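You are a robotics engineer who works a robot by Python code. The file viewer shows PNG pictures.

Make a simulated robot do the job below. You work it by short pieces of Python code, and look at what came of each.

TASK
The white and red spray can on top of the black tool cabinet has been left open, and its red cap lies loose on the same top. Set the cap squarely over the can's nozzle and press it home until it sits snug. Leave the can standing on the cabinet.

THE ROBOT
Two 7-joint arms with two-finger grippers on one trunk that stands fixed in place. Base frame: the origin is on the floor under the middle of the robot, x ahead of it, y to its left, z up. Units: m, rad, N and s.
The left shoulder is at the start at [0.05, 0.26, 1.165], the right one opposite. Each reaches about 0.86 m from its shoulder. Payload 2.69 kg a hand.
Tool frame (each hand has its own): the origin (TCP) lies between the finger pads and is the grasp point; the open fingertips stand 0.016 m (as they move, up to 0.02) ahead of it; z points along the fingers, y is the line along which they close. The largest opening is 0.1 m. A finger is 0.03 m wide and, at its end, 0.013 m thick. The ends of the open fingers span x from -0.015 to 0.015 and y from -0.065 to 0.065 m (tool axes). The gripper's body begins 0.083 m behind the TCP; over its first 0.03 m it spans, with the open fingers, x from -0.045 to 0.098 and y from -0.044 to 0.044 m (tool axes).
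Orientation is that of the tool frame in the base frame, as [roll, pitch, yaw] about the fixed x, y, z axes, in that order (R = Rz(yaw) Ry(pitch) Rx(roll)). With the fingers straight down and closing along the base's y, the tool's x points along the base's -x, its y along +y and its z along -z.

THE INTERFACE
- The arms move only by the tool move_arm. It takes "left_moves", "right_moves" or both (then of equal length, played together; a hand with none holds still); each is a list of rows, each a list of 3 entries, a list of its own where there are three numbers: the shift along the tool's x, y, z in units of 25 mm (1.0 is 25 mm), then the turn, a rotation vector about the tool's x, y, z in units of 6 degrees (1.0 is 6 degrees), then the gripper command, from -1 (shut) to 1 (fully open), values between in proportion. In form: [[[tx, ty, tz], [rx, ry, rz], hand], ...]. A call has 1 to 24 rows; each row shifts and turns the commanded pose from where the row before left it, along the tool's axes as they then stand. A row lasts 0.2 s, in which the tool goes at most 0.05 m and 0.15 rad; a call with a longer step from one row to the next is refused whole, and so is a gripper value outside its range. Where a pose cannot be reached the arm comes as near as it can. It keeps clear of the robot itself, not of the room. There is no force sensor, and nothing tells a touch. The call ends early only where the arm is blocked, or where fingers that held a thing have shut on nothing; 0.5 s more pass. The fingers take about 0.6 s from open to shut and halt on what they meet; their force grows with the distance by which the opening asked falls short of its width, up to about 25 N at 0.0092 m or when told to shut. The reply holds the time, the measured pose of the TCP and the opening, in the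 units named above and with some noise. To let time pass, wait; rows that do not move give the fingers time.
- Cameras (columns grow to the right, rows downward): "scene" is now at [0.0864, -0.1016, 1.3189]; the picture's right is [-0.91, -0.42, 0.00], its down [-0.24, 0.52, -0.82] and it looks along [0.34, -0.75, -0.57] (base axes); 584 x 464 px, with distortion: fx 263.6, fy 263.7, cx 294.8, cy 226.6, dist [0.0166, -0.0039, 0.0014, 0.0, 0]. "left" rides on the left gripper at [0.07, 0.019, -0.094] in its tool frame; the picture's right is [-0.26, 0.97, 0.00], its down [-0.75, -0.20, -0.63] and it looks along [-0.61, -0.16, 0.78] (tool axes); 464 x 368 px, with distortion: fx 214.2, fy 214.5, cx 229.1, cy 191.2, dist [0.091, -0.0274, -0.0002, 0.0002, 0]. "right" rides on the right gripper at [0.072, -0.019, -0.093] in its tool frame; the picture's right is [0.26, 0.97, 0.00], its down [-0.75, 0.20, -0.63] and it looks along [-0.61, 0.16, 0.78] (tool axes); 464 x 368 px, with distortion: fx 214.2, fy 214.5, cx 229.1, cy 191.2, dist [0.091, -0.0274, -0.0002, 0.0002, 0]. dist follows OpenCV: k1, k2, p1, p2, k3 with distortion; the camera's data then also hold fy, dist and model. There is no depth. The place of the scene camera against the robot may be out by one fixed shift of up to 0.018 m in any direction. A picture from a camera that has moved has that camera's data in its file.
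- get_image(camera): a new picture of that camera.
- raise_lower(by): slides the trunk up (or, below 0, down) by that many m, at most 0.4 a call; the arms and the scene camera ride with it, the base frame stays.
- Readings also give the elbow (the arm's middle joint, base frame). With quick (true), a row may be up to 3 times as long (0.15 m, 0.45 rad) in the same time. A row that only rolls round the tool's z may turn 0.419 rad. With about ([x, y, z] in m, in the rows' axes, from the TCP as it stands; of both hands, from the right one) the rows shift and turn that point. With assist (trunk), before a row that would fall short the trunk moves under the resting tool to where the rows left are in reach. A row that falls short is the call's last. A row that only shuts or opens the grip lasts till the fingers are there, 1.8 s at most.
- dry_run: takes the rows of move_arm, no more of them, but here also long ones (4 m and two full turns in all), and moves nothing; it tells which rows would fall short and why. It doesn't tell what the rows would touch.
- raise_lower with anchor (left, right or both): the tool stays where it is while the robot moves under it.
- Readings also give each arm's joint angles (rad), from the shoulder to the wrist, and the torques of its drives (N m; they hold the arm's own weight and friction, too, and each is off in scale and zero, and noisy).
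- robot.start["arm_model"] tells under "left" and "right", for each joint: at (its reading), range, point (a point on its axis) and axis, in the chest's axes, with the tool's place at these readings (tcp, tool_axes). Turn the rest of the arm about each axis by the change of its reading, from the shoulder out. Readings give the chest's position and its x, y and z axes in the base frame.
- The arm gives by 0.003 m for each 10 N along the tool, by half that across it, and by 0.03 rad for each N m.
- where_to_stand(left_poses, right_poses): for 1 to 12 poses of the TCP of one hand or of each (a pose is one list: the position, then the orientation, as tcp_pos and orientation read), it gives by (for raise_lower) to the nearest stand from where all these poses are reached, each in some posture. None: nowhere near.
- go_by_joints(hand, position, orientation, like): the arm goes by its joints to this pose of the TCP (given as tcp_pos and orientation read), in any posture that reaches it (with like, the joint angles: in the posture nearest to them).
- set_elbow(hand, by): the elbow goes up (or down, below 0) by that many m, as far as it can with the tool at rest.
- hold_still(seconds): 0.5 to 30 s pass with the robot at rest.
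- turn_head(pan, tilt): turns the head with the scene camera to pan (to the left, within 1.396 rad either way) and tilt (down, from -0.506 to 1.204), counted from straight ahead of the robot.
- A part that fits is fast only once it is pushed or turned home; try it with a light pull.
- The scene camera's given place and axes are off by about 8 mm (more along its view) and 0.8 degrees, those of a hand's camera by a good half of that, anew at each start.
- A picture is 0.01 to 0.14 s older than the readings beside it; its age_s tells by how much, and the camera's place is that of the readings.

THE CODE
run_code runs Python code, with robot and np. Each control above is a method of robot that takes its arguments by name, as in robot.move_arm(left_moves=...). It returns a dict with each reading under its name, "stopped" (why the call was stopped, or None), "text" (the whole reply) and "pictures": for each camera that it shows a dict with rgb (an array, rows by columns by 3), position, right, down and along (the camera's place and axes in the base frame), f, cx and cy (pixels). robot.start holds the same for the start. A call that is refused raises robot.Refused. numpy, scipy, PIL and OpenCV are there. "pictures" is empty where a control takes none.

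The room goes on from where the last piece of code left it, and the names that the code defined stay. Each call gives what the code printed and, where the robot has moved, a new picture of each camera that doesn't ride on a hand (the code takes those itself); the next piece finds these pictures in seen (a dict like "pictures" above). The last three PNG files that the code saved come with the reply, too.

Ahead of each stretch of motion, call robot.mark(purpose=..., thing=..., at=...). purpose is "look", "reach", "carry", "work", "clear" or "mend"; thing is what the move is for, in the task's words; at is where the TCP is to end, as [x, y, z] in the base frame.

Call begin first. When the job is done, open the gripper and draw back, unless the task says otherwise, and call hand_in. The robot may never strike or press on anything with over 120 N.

Request:
begin()

```text
The code runs in /workdir/runs/start0.
time_s: 0.0
left_tcp_pos: [0.3051, -0.0372, 1.3584]
left_orientation: [-3.141, -0.001, 3.142]
left_width: 0.1004
left_joint angles: [2.41, 0.01, -1.326, 1.201, -0.796, 2.011, -1.658]
left_joint torques: [12.87, 6.15, 5.9, -4.53, 0.02, -0.03, -0.03]
left_elbow: [0.2663, 0.2444, 1.4141]
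right_tcp_pos: [0.2184, -0.3068, 1.3156]
right_orientation: [-3.139, 0.0, -3.14]
right_width: 0.0998
right_joint angles: [0.272, 2.269, 0.656, 1.958, -0.473, 1.962, -2.36]
right_joint torques: [2.53, 10.88, 1.4, -7.51, -0.05, -0.16, 0.02]
right_elbow: [0.0067, -0.5048, 1.3842]
trunk travel left (down, up): [-0.223, 0.1]
chest position: [0.0002, 0.0001, 1.165]
chest axes: [[1.0, -0.0002, 0.0], [0.0002, 1.0, 0.0], [0.0, 0.0, 1.0]]
head pan, tilt: [-1.141, 0.606]
at 0 s; pictures: scene
```

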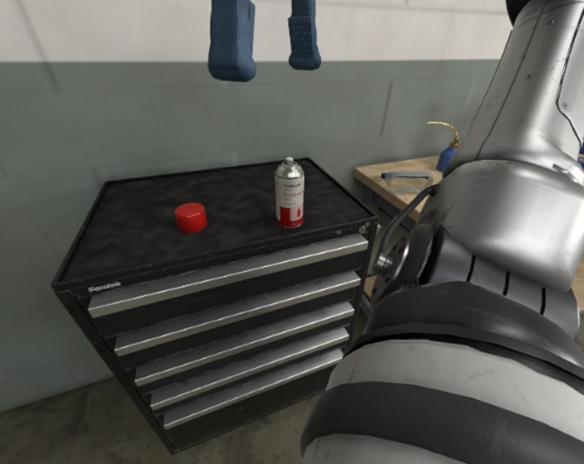

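```python
import cv2
from PIL import Image
print(robot.start.keys())
print(robot.start['arm_model'])
P={}
for c in ['scene','left','right']:
    r=robot.get_image(camera=c)
    p=r['pictures'][c]; P[c]=p
    print(c,{k:v for k,v in p.items() if k!='rgb'})
    Image.fromarray(p['rgb']).resize((p['rgb'].shape[1]*2,p['rgb'].shape[0]*2),Image.LANCZOS).save(c+'0.png')
print(r['text'])
```

```text
dict_keys(['stopped', 'text', 'time_s', 'left_tcp_pos', 'left_orientation', 'left_width', 'left_joint angles', 'left_joint torques', 'left_elbow', 'right_tcp_pos', 'right_orientation', 'right_width', 'right_joint angles', 'right_joint torques', 'right_elbow', 'trunk travel left (down, up)', 'chest position', 'chest axes', 'head pan, tilt', 'pictures', 'arm_model'])
{'left': {'at': [2.40995, 0.00977, -1.32645, 1.20096, -0.79587, 2.00992, -1.65771], 'range': [[-1.15192, 2.96706], [-0.40143, 2.56563], [-2.56563, 2.56563], [0.03491, 2.51327], [-2.86234, 2.86234], [-2.00713, 2.00713], [-3.00197, 3.00197]], 'point': [[0.05, 0.1914, 0.0], [0.05, 0.26, 0.0], [0.1161, 0.261, 0.0737], [0.267, 0.2438, 0.2489], [0.2888, 0.1588, 0.3052], [0.3061, -0.0373, 0.398], [0.3061, -0.0374, 0.343]], 'axis': [[0.0, -1.0, 0.0], [-0.7441, 0.0, 0.6681], [-0.668, -0.0099, -0.7441], [0.7236, -0.242, -0.6464], [-0.0796, 0.9011, -0.4263], [0.9961, 0.0879, -0.0002], [0.0001, 0.0013, 1.0]], 'slides': [False, False, False, False, False, False, False], 'tcp': [0.3061, -0.0376, 0.193], 'tool_axes': [[-1.0, -0.001, 0.0001], [-0.001, 1.0, -0.0013], [-0.0001, -0.0013, -1.0]]}, 'right': {'at': [0.27227, 2.2691, 0.65589, 1.95791, -0.47386, 1.96123, -2.36003], 'range': [[-1.15192, 2.96706], [-0.40143, 2.56563], [-2.56563, 2.56563], [0.03491, 2.51327], [-2.86234, 2.86234], [-2.00713, 2.00713], [-3.00197, 3.00197]], 'point':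 [[0.05, -0.1914, 0.0], [0.05, -0.26, 0.0], [0.0329, -0.3358, 0.0613], [0.0057, -0.5049, 0.2176], [0.0745, -0.4494, 0.273], [0.2172, -0.3075, 0.3557], [0.2172, -0.3075, 0.3007]], 'axis': [[0.0, -1.0, 0.0], [-0.9632, 0.0, -0.2689], [-0.1728, -0.766, 0.6192], [-0.7506, 0.5095, 0.4207], [0.6558, 0.6522, 0.3802], [-0.7047, 0.7095, -0.0014], [0.0007, -0.0013, -1.0]], 'slides': [False, False, False, False, False, False, False], 'tcp': [0.2173, -0.3077, 0.1507], 'tool_axes': [[-1.0, -0.0005, -0.0007], [-0.0005, 1.0, -0.0013], [0.0007, -0.0013, -1.0]]}}
scene {'position': array([ 0.0864, -0.1016,  1.3189]), 'right': array([-0.9097, -0.4153,  0.    ]), 'down': array([-0.2365,  0.518 , -0.822 ]), 'along': array([ 0.3414, -0.7478, -0.5694]), 'f': 263.6, 'cx': 294.8, 'cy': 226.6, 'fy': 263.7, 'dist': array([ 0.0166, -0.0039,  0.0014,  0.    ,  0.    ]), 'model': 'radial', 'age_s': 0.043}
left {'position': array([ 0.2353, -0.0189,  1.4528]), 'right': array([ 0.258 ,  0.9661, -0.0018]), 'down': array([ 0.751 , -0.1994,  0.6295]), 'along': array([ 0.6079, -0.1637, -0.777 ]), 'f': 214.2, 'cx': 229.1, 'cy': 191.2, 'fy': 214.5, 'dist': array([ 0.091 , -0.0274, -0.0002,  0.0002,  0.    ]), 'model': 'radial', 'age_s': 0.045}
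right {'position': array([ 0.1445, -0.326 ,  1.4077]), 'right': array([-0.2578,  0.9662, -0.0012]), 'down': array([0.7508, 0.2011, 0.6292]), 'along': array([ 0.6082,  0.1613, -0.7773]), 'f': 214.2, 'cx': 229.1, 'cy': 191.2, 'fy': 214.5, 'dist': array([ 0.091 , -0.0274, -0.0002,  0.0002,  0.    ]), 'model': 'radial', 'age_s': 0.039}
taken
at 0 s; pictures: scene0.png, left0.png, right0.png
```

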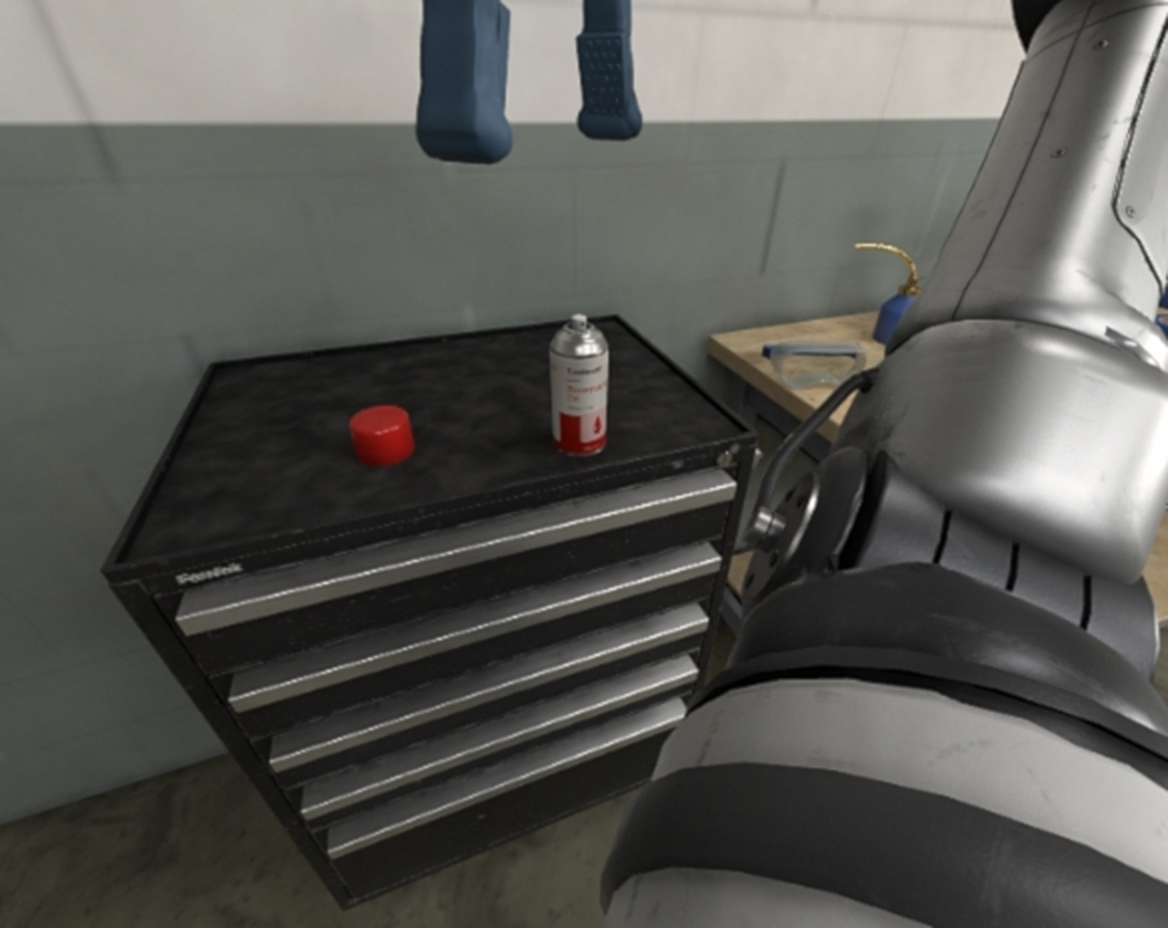

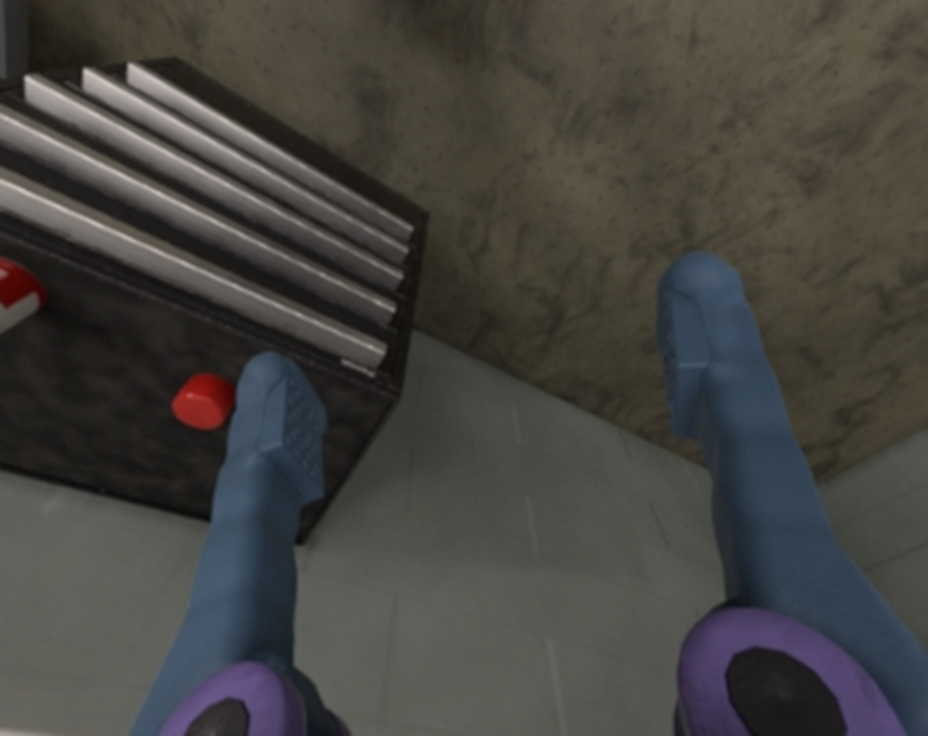

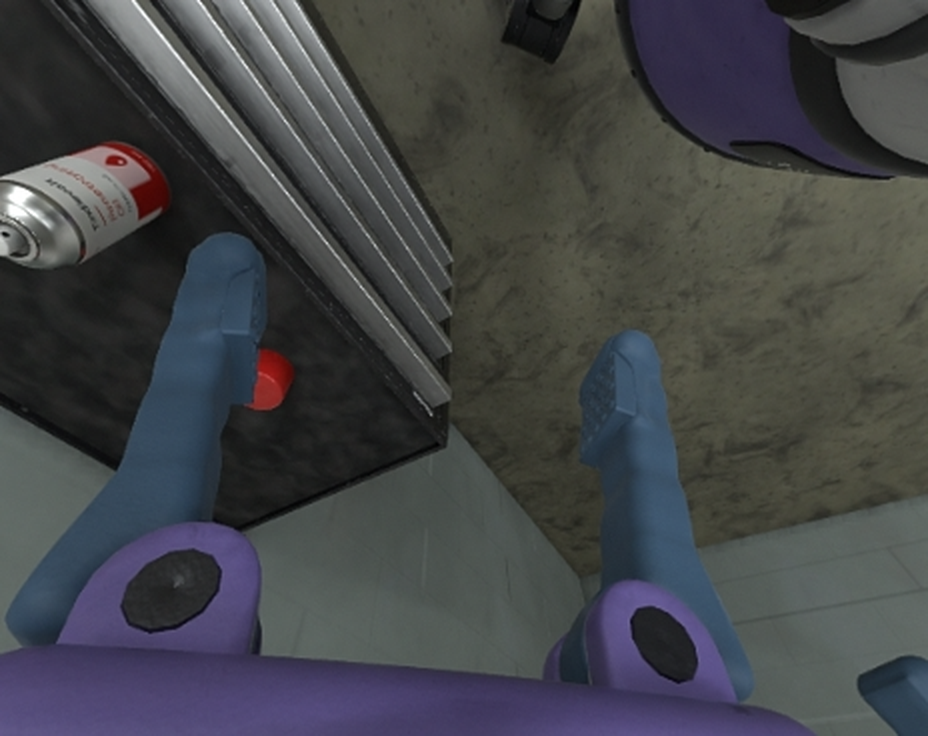

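```python
from scipy.spatial.transform import Rotation as Rot
def K(p): return np.array([[p['f'],0,p['cx']],[0,p['fy'],p['cy']],[0,0,1.]])
def Rc(p): return np.array([p['right'],p['down'],p['along']]).T
def ray(p,uv):
    n=cv2.undistortPoints(np.array([[uv]],float),K(p),np.array(p['dist'],float))[0,0]
    d=Rc(p)@np.array([n[0],n[1],1]); return np.array(p['position']),d/np.linalg.norm(d)
def proj(p,X):
    X=np.atleast_2d(X).astype(float); Xc=(X-p['position'])@np.linalg.inv(Rc(p)).T
    return cv2.projectPoints(Xc,np.zeros(3),np.zeros(3),K(p),np.array(p['dist'],float))[0][:,0]
def tri(obs):
    A=np.zeros((3,3));b=np.zeros(3)
    for p,uv in obs:
        o,d=ray(p,uv);M=np.eye(3)-np.outer(d,d);A+=M;b+=M@o
    X=np.linalg.solve(A,b)
    return X,[np.round(proj(p,X)[0]-uv,1) for p,uv in obs]
def onz(p,uv,z):
    o,d=ray(p,uv);return o+d*(z-o[2])/d[2]
def crop(p,box,name,s=8,pts=None,gamma=1.0):
    x0,y0,x1,y1=box
    rgb=p['rgb']
    if gamma!=1: rgb=(255*(rgb/255.)**gamma).astype(np.uint8)
    im=np.array(Image.fromarray(rgb).crop(box).resize(((x1-x0)*s,(y1-y0)*s),Image.BICUBIC))
    for x in range((x0//10+1)*10,x1,10):
        X=int((x-x0+.5)*s);cv2.line(im,(X,0),(X,8),(255,255,0),1);cv2.putText(im,str(x),(X-12,20),0,0.4,(255,255,0),1)
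    for y in range((y0//10+1)*10,y1,10):
        Y=int((y-y0+.5)*s);cv2.line(im,(0,Y),(8,Y),(255,255,0),1);cv2.putText(im,str(y),(10,Y+4),0,0.4,(255,255,0),1)
    if pts is not None:
        for u,v in pts: cv2.circle(im,(int((u-x0+.5)*s),int((v-y0+.5)*s)),1,(0,255,0),-1)
    Image.fromarray(im).save(name)
crop(P['scene'],(165,145,325,245),'a.png',7)
crop(P['right'],(0,55,170,215),'b.png',6)
crop(P['left'],(0,115,140,235),'c.png',7)
```

```text
at 0 s; pictures: a.png, b.png, c.png
```

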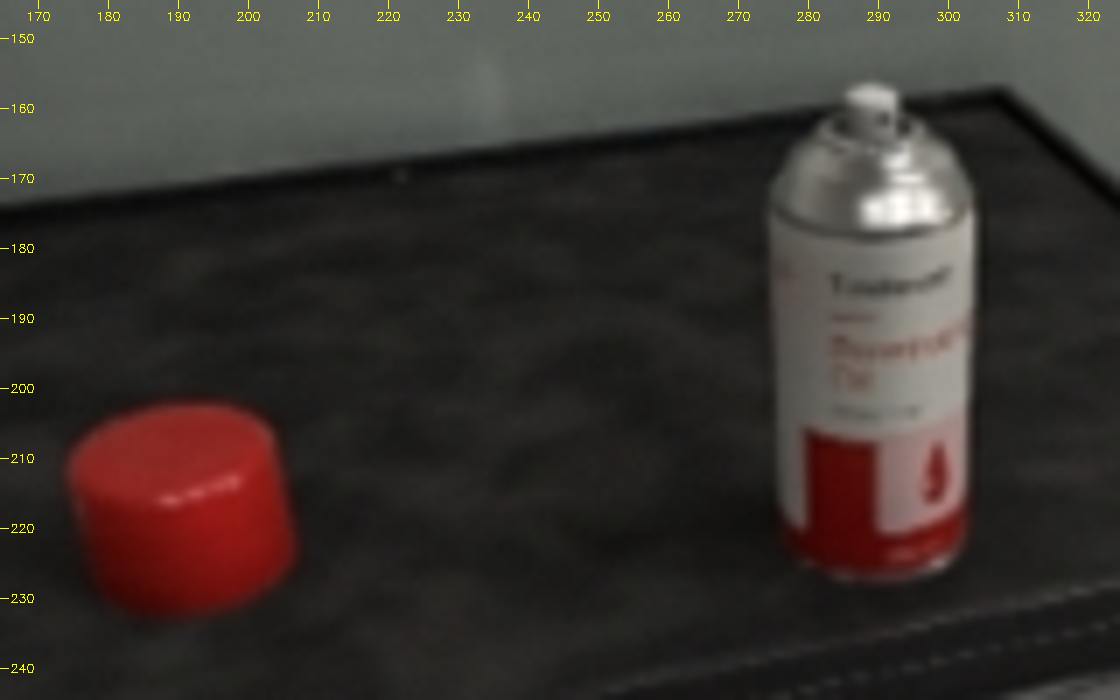

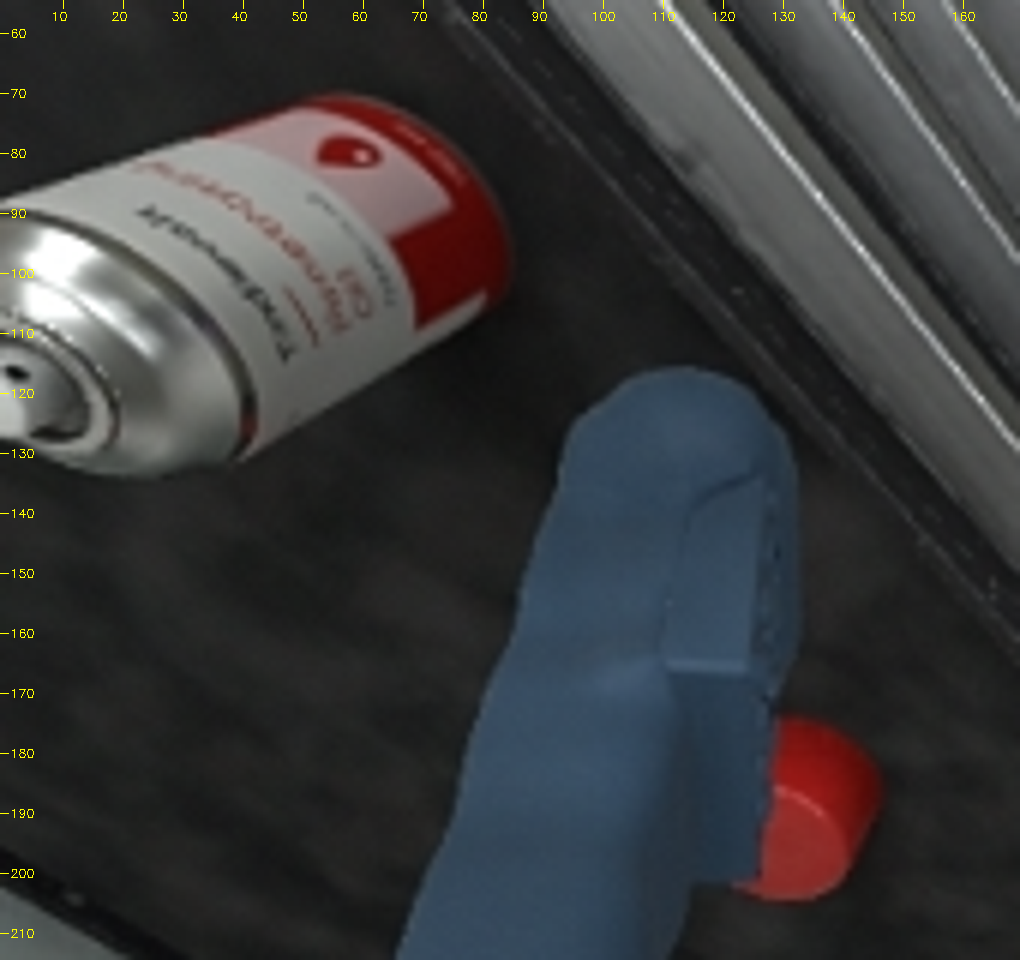

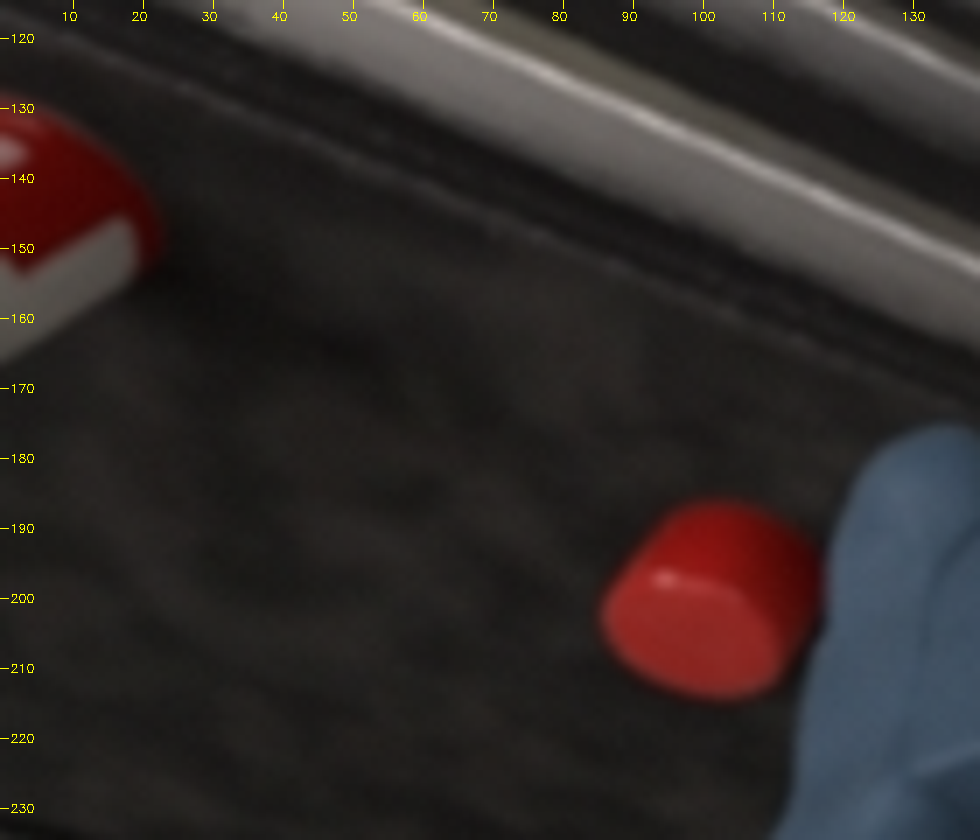

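```python
S,L,R=P['scene'],P['left'],P['right']
np.set_printoptions(precision=4,suppress=True)
print('cap top',tri([(S,(189,209.3)),(L,(98.3,205.5)),(R,(128.5,195.5))]))
print('nozzle hole',tri([(S,(290.8,161.5)),(R,(2,116.5))]))
print('label red top right',tri([(S,(290,207.3)),(R,(64,94.5))]))
print('label red top left',tri([(S,(279.8,205.7)),(R,(69,109.3)),(L,(3,154.3))]))
print('label red bot left',tri([(S,(279.8,220)),(R,(80,103)),(L,(17,145.5))]))
print('label pink bot left',tri([(S,(290,221)),(R,(75,88.7))]))
print('corner FL',tri([(S,(51.5,285)),(L,(200,197.5)),(R,(223,222.5))]))
print('corner BL',tri([(S,(105,181)),(L,(151,272))]))
```

```text
cap top (array([ 0.54  , -0.4798,  0.9999]), [array([-3.2, -0.1]), array([-0.8, -1.5]), array([-1.8, -0.5])])
nozzle hole (array([ 0.3212, -0.582 ,  1.1175]), [array([-2.7, -0.9]), array([-2.2, -5. ])])
label red top right (array([ 0.3156, -0.5633,  1.0172]), [array([-2.6, -0.8]), array([-1.5, -4.2])])
label red top left (array([ 0.347 , -0.5683,  1.0097]), [array([-3.6, -0.2]), array([-3. , -2.2]), array([-1.4, -2. ])])
label red bot left (array([ 0.3483, -0.5697,  0.9687]), [array([-3.1, -0.2]), array([-2.1, -2.6]), array([-1. , -1.2])])
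label pink bot left (array([ 0.3178, -0.5672,  0.977 ]), [array([-2.5, -0.7]), array([-1.3, -3.8])])
corner FL (array([ 0.6227, -0.2195,  0.9582]), [array([-2.4,  2.8]), array([-1.5,  0.1]), array([-0.4,  0.6])])
corner BL (array([ 0.9671, -0.5594,  0.9521]), [array([-0.7,  0.9]), array([-0.8,  0.5])])
at 0 s; pictures: none, as the robot has not moved
```

```python
def shot(c,n=6):
    ps=[robot.get_image(camera=c)['pictures'][c] for i in range(n)]
    p=dict(ps[0]); p['rgb']=np.round(np.mean([q['rgb'].astype(float) for q in ps],0)).astype(np.uint8)
    for k in ['position','right','down','along']: p[k]=np.mean([q[k] for q in ps],0)
    p['sd']=np.std([q['position'] for q in ps],0)
    U,_,Vt=np.linalg.svd(Rc(p));M=U@Vt;p['right'],p['down'],p['along']=M.T
    return p
r=robot.get_image(camera='right');print(r.keys())
S0,L0,R0=shot('scene'),shot('left'),shot('right')
print(R0['position'],R0['sd'],S0['sd'])
def Rm(o): return Rot.from_euler('xyz',o).as_matrix()
def down(yawdeg): return Rm([np.pi,0,np.pi+np.radians(yawdeg)])
def rows_from(p0,R0_,poses):
    rows=[];p=np.array(p0,float);Rr=R0_
    for q,Q,g in poses:
        t=Rr.T@(np.array(q)-p)/0.025; w=Rot.from_matrix(Rr.T@Q).as_rotvec()/np.radians(6)
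        rows.append([t.tolist(),w.tolist(),float(g)]);p=np.array(q,float);Rr=Q
    return rows
p0=np.array(robot.start['right_tcp_pos']);Rs=Rm(robot.start['right_orientation'])
for yaw in [0,15,27,-30]:
    Q=down(yaw)
    poses=[([0.54,-0.48,1.08],Q,1),([0.54,-0.48,0.985],Q,1),([0.52,-0.49,1.15],Q,1),([0.335,-0.597,1.19],Q,1),([0.335,-0.597,1.10],Q,1)]
    d=robot.dry_run(right_moves=rows_from(p0,Rs,poses));print(yaw,d['text'])
```

```text
dict_keys(['stopped', 'text', 'taken', 'pictures'])
[ 0.1445 -0.326   1.4077] [0. 0. 0.] [0. 0. 0.]
0 right hand would fall short: row 4, 5 (row 4: joint 6, 7 at its end (1 is at the shoulder); short by 0.075 m and 0.0 rad; another posture of the arm reaches the last pose; with assist the robot looks for a place from which the rows are in reach)
15 right hand would fall short: row 1, 2, 3, 4, 5 (row 1: joint 1, 7 at its end (1 is at the shoulder); short by 0.055 m and 0.035 rad; another posture of the arm reaches the last pose; with assist the robot looks for a place from which the rows are in reach)
27 right hand would fall short: row 1, 2, 3, 4, 5 (row 1: joint 1, 7 at its end (1 is at the shoulder); short by 0.11 m and 0.122 rad; another posture of the arm reaches the last pose; with assist the robot looks for a place from which the rows are in reach)
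-30 every row is in reach
at 0 s; pictures: scene
```

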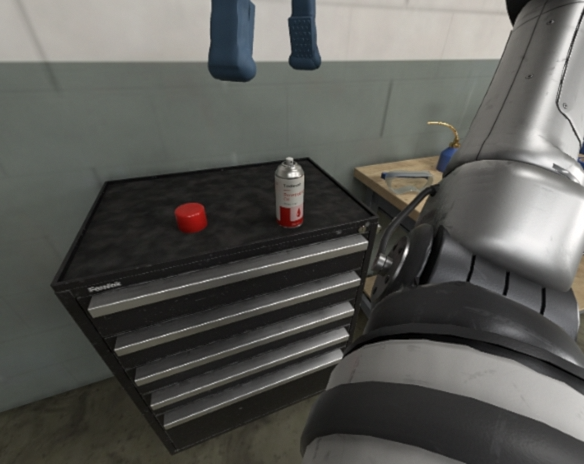

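```python
from scipy.optimize import least_squares
AM=robot.start['arm_model']['right']
def fk(q,chest=np.array([0,0,1.165])):
    T=np.eye(4);pts=[]
    for i in range(7):
        a=np.array(AM['axis'][i]);a=a/np.linalg.norm(a);pt=np.array(AM['point'][i])
        pts.append(T[:3,:3]@pt+T[:3,3]+chest)
        M=np.eye(4);M[:3,:3]=Rot.from_rotvec(a*(q[i]-AM['at'][i])).as_matrix();M[:3,3]=pt-M[:3,:3]@pt
        T=T@M
    return T[:3,:3]@np.array(AM['tcp'])+T[:3,3]+chest,T[:3,:3]@np.array(AM['tool_axes']).T,np.array(pts)
rg=np.array(AM['range'])
def ik(p,Q,q0):
    def f(q):
        x,X,_=fk(q);return np.r_[(x-p)*100,Rot.from_matrix(X.T@Q).as_rotvec()*30,0.05*(q-q0)]
    return least_squares(f,np.clip(q0,rg[:,0]+.01,rg[:,1]-.01),bounds=(rg[:,0],rg[:,1])).x
for yaw in [-20,-30,-45,-60,-90]:
    Q=down(yaw);q=np.array(AM['at'])
    poses=[([0.54,-0.48,1.08],Q,1),([0.54,-0.48,0.985],Q,1),([0.52,-0.49,1.15],Q,1),([0.335,-0.597,1.19],Q,1),([0.335,-0.597,1.10],Q,1)]
    print(yaw,robot.dry_run(right_moves=rows_from(p0,Rs,poses))['text'])
    for p,_,_ in poses:
        q=ik(np.array(p),Q,q);print('  ',np.round(q,2),fk(q)[2][3])
```

```text
-20 every row is in reach
   [-0.72  2.36  0.43  1.25 -0.88  1.38 -2.73] [ 0.2232 -0.4853  1.3339]
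   [-0.87  2.33  0.41  1.32 -0.92  1.18 -2.7 ] [ 0.2399 -0.4933  1.3021]
   [-0.59  2.36  0.43  1.21 -0.87  1.53 -2.76] [ 0.1994 -0.4855  1.355 ]
   [ 0.23  2.21 -0.22  1.52 -0.95  1.65 -2.96] [ 0.0243 -0.5268  1.3585]
   [ 0.28  2.13 -0.4   1.68 -1.04  1.45 -2.91] [ 0.0202 -0.5433  1.3328]
-30 every row is in reach
   [-0.72  2.38  0.41  1.25 -0.86  1.37 -2.56] [ 0.2236 -0.4829  1.3367]
   [-0.86  2.34  0.39  1.32 -0.9   1.17 -2.53] [ 0.2409 -0.4909  1.3048]
   [-0.58  2.38  0.41  1.21 -0.85  1.52 -2.59] [ 0.1995 -0.483   1.3578]
   [ 0.22  2.23 -0.24  1.52 -0.93  1.63 -2.8 ] [ 0.0246 -0.5234  1.3632]
   [ 0.27  2.15 -0.41  1.68 -1.02  1.44 -2.74] [ 0.0212 -0.5404  1.3378]
-45 every row is in reach
   [-0.71  2.39  0.38  1.25 -0.83  1.35 -2.31] [ 0.2244 -0.4788  1.3411]
   [-0.85  2.36  0.36  1.32 -0.87  1.15 -2.28] [ 0.2425 -0.4869  1.3092]
   [-0.57  2.39  0.37  1.21 -0.82  1.5  -2.35] [ 0.1997 -0.4789  1.3624]
   [ 0.21  2.26 -0.26  1.52 -0.9   1.61 -2.56] [ 0.0253 -0.5178  1.3705]
   [ 0.25  2.18 -0.42  1.68 -0.99  1.41 -2.5 ] [ 0.023  -0.5355  1.3457]
-60 every row is in reach
   [-0.69  2.42  0.34  1.25 -0.79  1.34 -2.07] [ 0.2253 -0.474   1.3459]
   [-0.84  2.38  0.32  1.32 -0.83  1.13 -2.04] [ 0.2443 -0.4822  1.3139]
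   [-0.56  2.42  0.33  1.21 -0.78  1.49 -2.1 ] [ 0.2    -0.474   1.3674]
   [ 0.2   2.29 -0.29  1.52 -0.87  1.58 -2.32] [ 0.0265 -0.5116  1.3782]
   [ 0.22  2.21 -0.43  1.68 -0.96  1.38 -2.26] [ 0.0254 -0.53    1.3542]
-90 every row is in reach
   [-0.67  2.47  0.25  1.25 -0.71  1.3  -1.59] [ 0.2281 -0.4619  1.3568]
   [-0.82  2.44  0.23  1.32 -0.74  1.09 -1.56] [ 0.2492 -0.4702  1.3245]
   [-0.54  2.47  0.23  1.21 -0.7   1.45 -1.62] [ 0.2016 -0.4615  1.3788]
   [ 0.17  2.36 -0.34  1.52 -0.79  1.53 -1.85] [ 0.0305 -0.4966  1.395 ]
   [ 0.17  2.28 -0.46  1.68 -0.88  1.32 -1.78] [ 0.0324 -0.5162  1.3732]
at 0 s; pictures: scene
```

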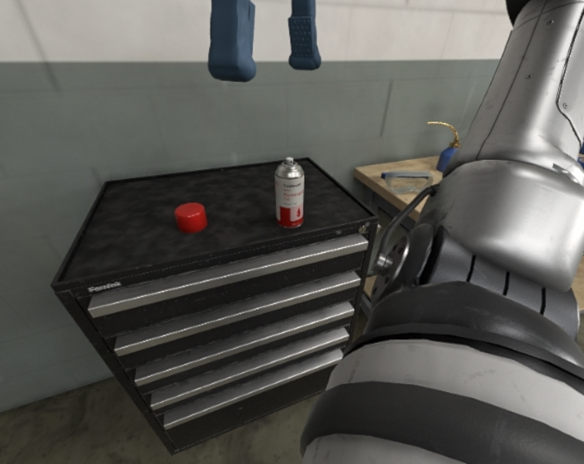

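```python
from scipy.spatial.transform import Slerp
from math import comb
def bez(cp,t):
    cp=np.array(cp,float);n=len(cp)-1;t=np.atleast_1d(t)[:,None]
    return sum(comb(n,i)*(1-t)**(n-i)*t**i*cp[i] for i in range(n+1))
def path(cp,Ra,Rb,g,n=None,step=0.035,g0=None):
    tt=np.linspace(0,1,400);X=bez(cp,tt);s=np.r_[0,np.cumsum(np.linalg.norm(np.diff(X,axis=0),axis=1))]
    ang=np.linalg.norm(Rot.from_matrix(Ra.T@Rb).as_rotvec())
    if n is None: n=int(max(np.ceil(s[-1]/step),np.ceil(ang/0.11),1))+1
    w=np.ones(n)
    if n>=3: w[0]=w[-1]=0.5
    u=np.cumsum(w)/w.sum();sl=Slerp([0,1],Rot.from_matrix([Ra,Rb]))
    return [(bez(cp,np.interp(a*s[-1],s,tt))[0],sl(min(a,1)).as_matrix(),g if g0 is None else g0+(g-g0)*min(a,1)) for a in u]
camT=np.array([0.072,-0.019,-0.093]); camR=Rs.T@Rc(R0)
def fakecam(p,Q):
    c=dict(R0);c['position']=p+Q@camT;M=Q@camR;c['right'],c['down'],c['along']=M.T;return c
cmd_p=np.array([0.2173,-0.3073,1.3155]);cmd_R=down(0)
ps=path([cmd_p,[0.53,-0.475,1.22],[0.54,-0.48,1.05]],cmd_R,down(-45),1)
for p,Q,g in ps:
    print(p,np.round(proj(fakecam(p,Q),[[0.54,-0.48,0.98],[0.335,-0.597,0.955],[0.335,-0.597,1.12]])).tolist())
```

```text
[ 0.2319 -0.3151  1.311 ] [[136.0, 189.0], [68.0, 85.0], [-7.0, 118.0]]
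[ 0.2608 -0.3306  1.3013] [[148.0, 187.0], [76.0, 81.0], [1.0, 113.0]]
[ 0.2896 -0.3461  1.2909] [[159.0, 185.0], [82.0, 75.0], [6.0, 107.0]]
[ 0.3181 -0.3613  1.2795] [[170.0, 181.0], [86.0, 68.0], [8.0, 98.0]]
[ 0.3462 -0.3764  1.2671] [[180.0, 177.0], [88.0, 59.0], [5.0, 86.0]]
[ 0.3739 -0.3913  1.2535] [[189.0, 171.0], [88.0, 48.0], [-4.0, 71.0]]
[ 0.401  -0.4058  1.2384] [[198.0, 165.0], [85.0, 34.0], [-20.0, 51.0]]
[ 0.4274 -0.4199  1.2216] [[206.0, 158.0], [78.0, 18.0], [-47.0, 27.0]]
[ 0.4526 -0.4334  1.2028] [[213.0, 150.0], [66.0, -1.0], [-83.0, -2.0]]
[ 0.4763 -0.4461  1.1816] [[218.0, 142.0], [49.0, -22.0], [-108.0, -17.0]]
[ 0.4978 -0.4576  1.1575] [[223.0, 134.0], [24.0, -45.0], [124.0, 129.0]]
[ 0.5161 -0.4673  1.1303] [[226.0, 128.0], [-9.0, -66.0], [4257.0, 2318.0]]
[ 0.53   -0.4747  1.0999] [[228.0, 125.0], [-47.0, -77.0], [208364.0, 90568.0]]
[ 0.5382 -0.4791  1.067 ] [[229.0, 129.0], [-76.0, -61.0], [5563360844407.0, 1722149181148.0]]
[ 0.54 -0.48  1.05] [[229.0, 135.0], [-78.0, -38.0], [-22369809.0, -5321054.0]]
at 0 s; pictures: none, as the robot has not moved
```

```python
LOG=[]
def go(poses,**kw):
    global cmd_p,cmd_R
    r=robot.move_arm(right_moves=rows_from(cmd_p,cmd_R,poses),**kw)
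    cmd_p=np.array(poses[-1][0],float);cmd_R=poses[-1][1]
    LOG.append((cmd_p.copy(),cmd_R.copy(),r))
    print('stopped',r['stopped'],'cmd',cmd_p)
    for k in ['time_s','right_tcp_pos','right_orientation','right_width','right_joint angles','right_joint torques','right_elbow','chest position']: print(k,r[k])
    return r
ps=path([cmd_p,[0.53,-0.475,1.23],[0.54,-0.48,1.06]],cmd_R,down(-45),1)
print(robot.dry_run(right_moves=rows_from(cmd_p,cmd_R,ps))['text'])
robot.mark(purpose='reach',thing='red cap',at=[0.54,-0.48,0.985])
r=go(ps)
S1,R1,L1=shot('scene'),shot('right'),shot('left')
Image.fromarray(R1['rgb']).resize((928,736),Image.LANCZOS).save('a.png')
print(R1['position'],Rc(R1))
```

```text
every row is in reach
stopped None cmd [ 0.54 -0.48  1.06]
time_s 3.5
right_tcp_pos [0.5402, -0.4794, 1.0606]
right_orientation [3.141, -0.001, 2.361]
right_width 0.0998
right_joint angles [-0.745, 2.358, 0.419, 1.272, -0.881, 1.332, -2.29]
right_joint torques [16.7, 12.75, 3.26, -6.58, 0.02, -0.07, 0.07]
right_elbow [0.2268, -0.4882, 1.3302]
chest position [0.0001, 0.0002, 1.165]
[ 0.474  -0.4426  1.1538] [[ 0.4962  0.674   0.5472]
 [ 0.8682 -0.385  -0.3131]
 [-0.0004  0.6304 -0.7763]]
at 4 s; pictures: scene, a.png
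```

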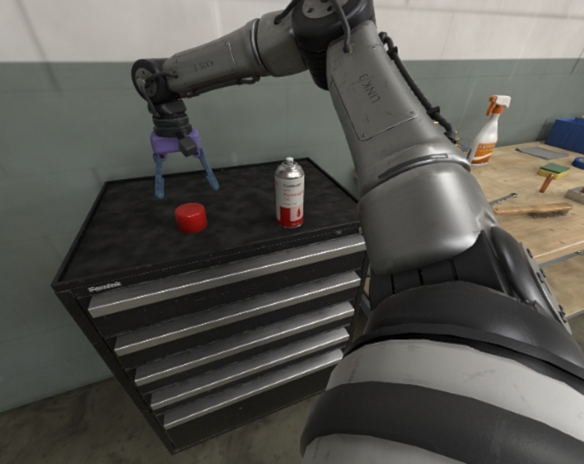

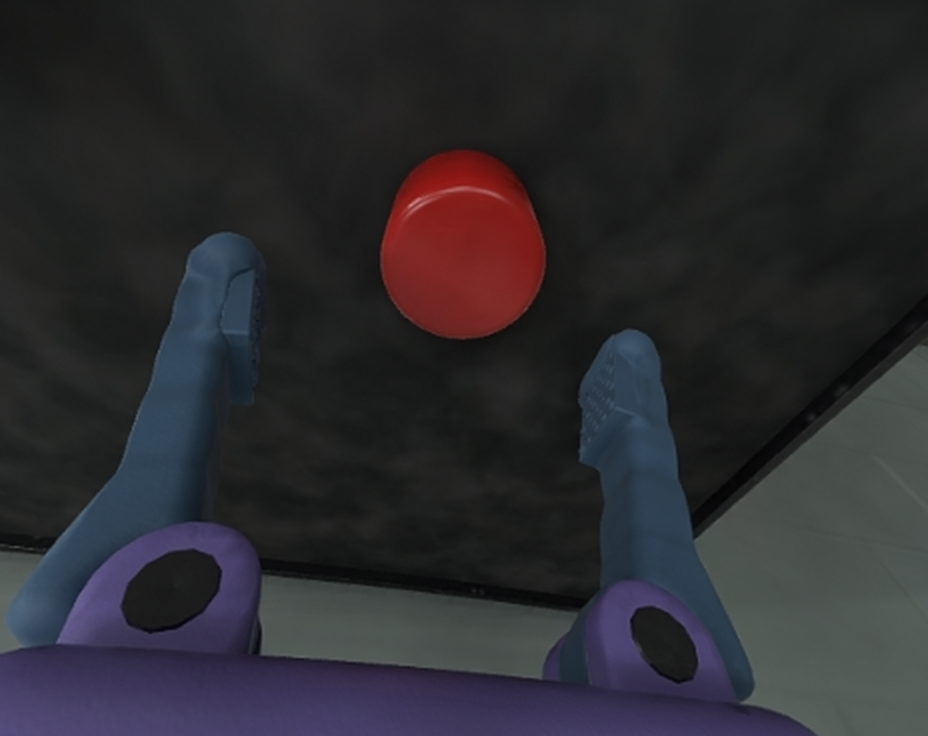

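```python
crop(S1,(135,115,235,240),'a.png',8)
crop(R1,(175,65,290,180),'b.png',8)
crop(R1,(80,105,345,250),'c.png',5,gamma=0.7)
```

```text
at 4 s; pictures: a.png, b.png, c.png
```

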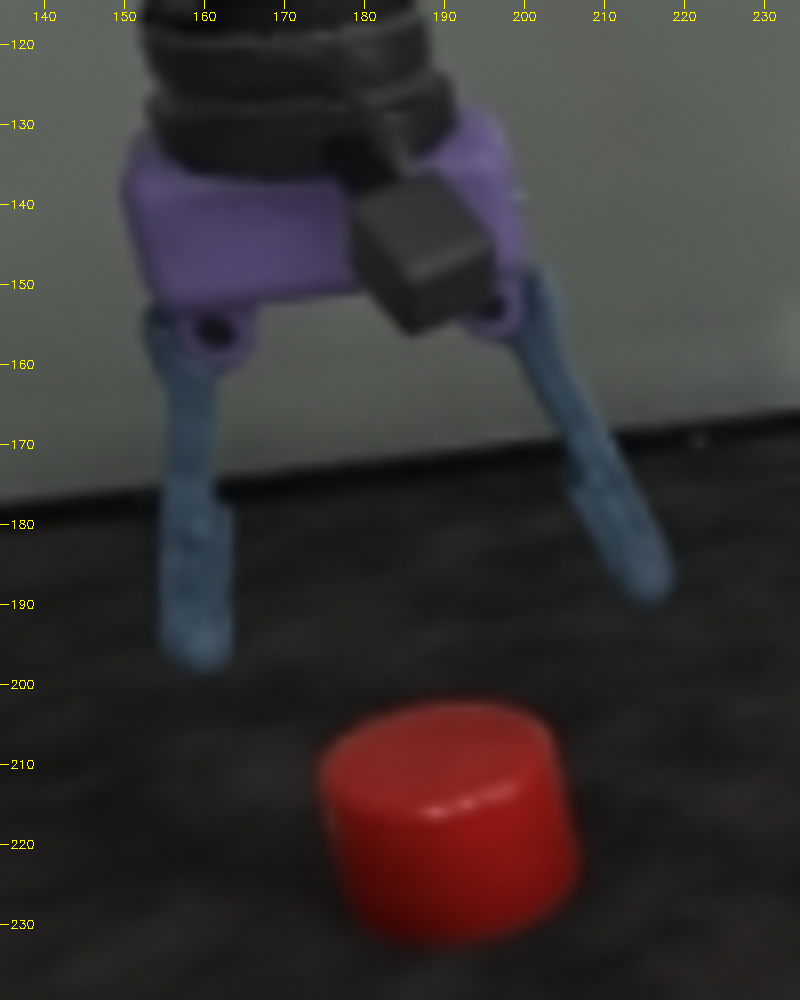

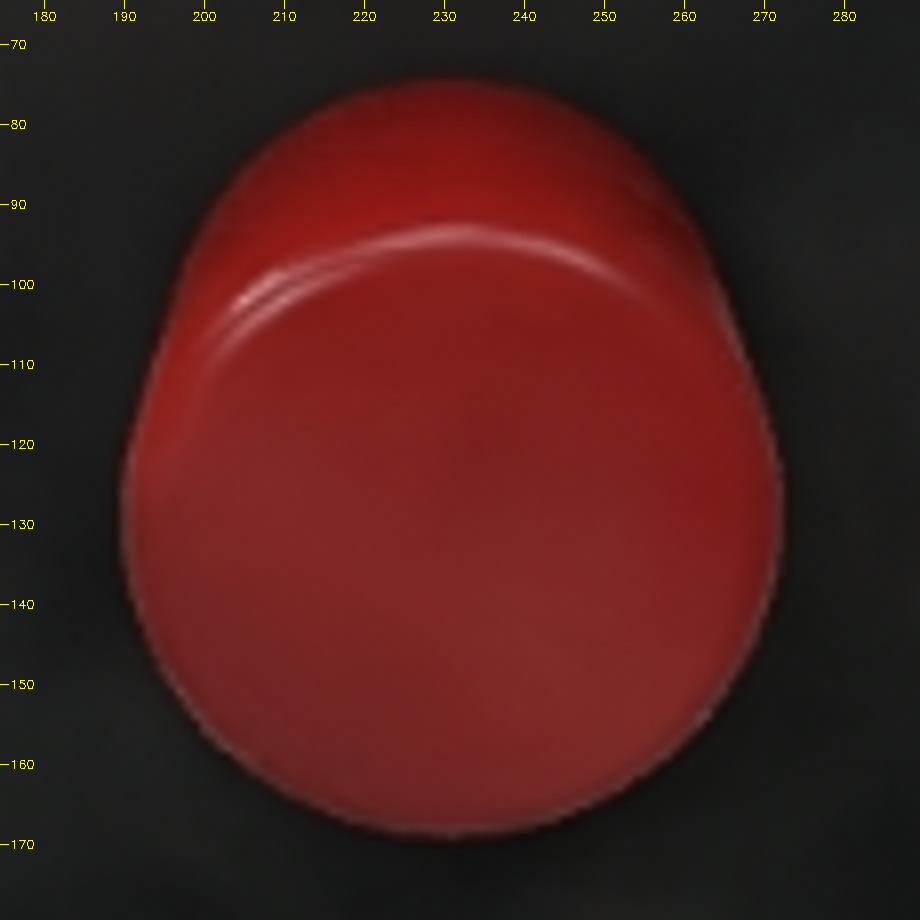

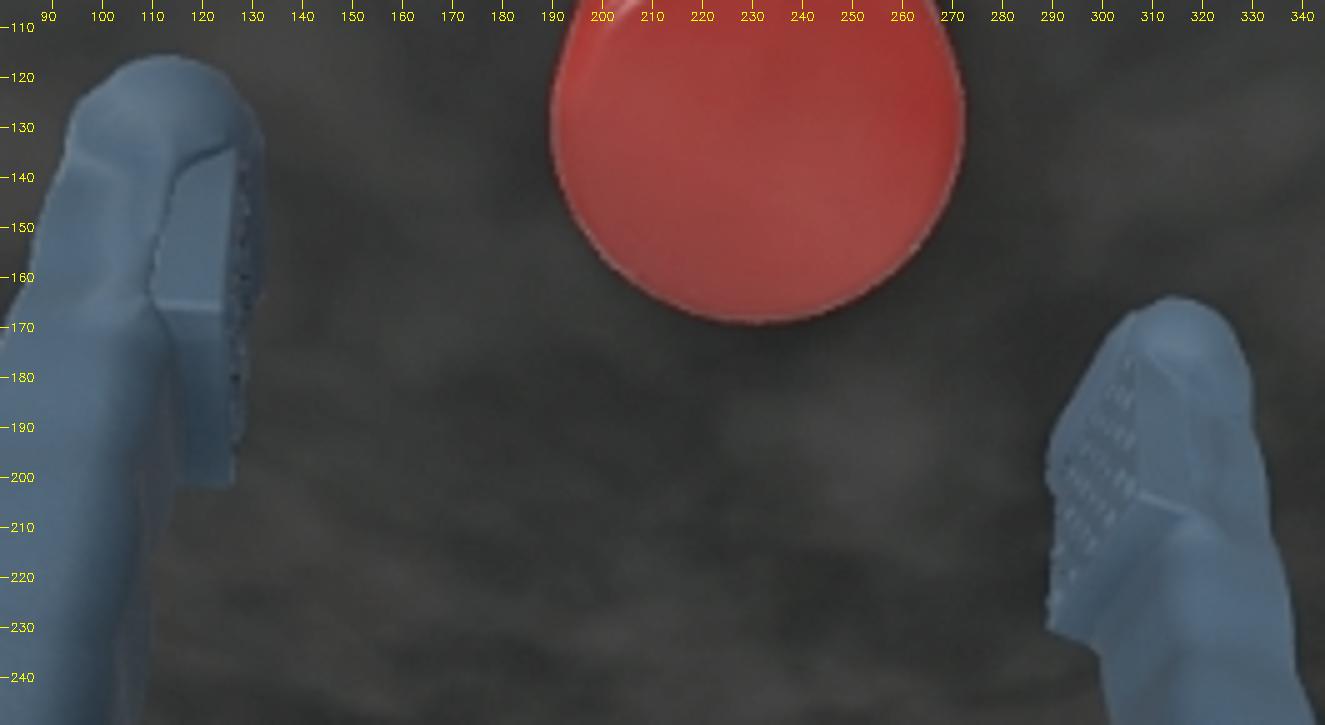

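```python
crop(L1,(0,100,240,368),'a.png',4,gamma=0.8)
crop(R0,(0,0,260,290),'b.png',4,gamma=0.6)
crop(S0,(40,140,390,464),'c.png',3,gamma=0.6)
```

```text
at 4 s; pictures: a.png, b.png, c.png
```

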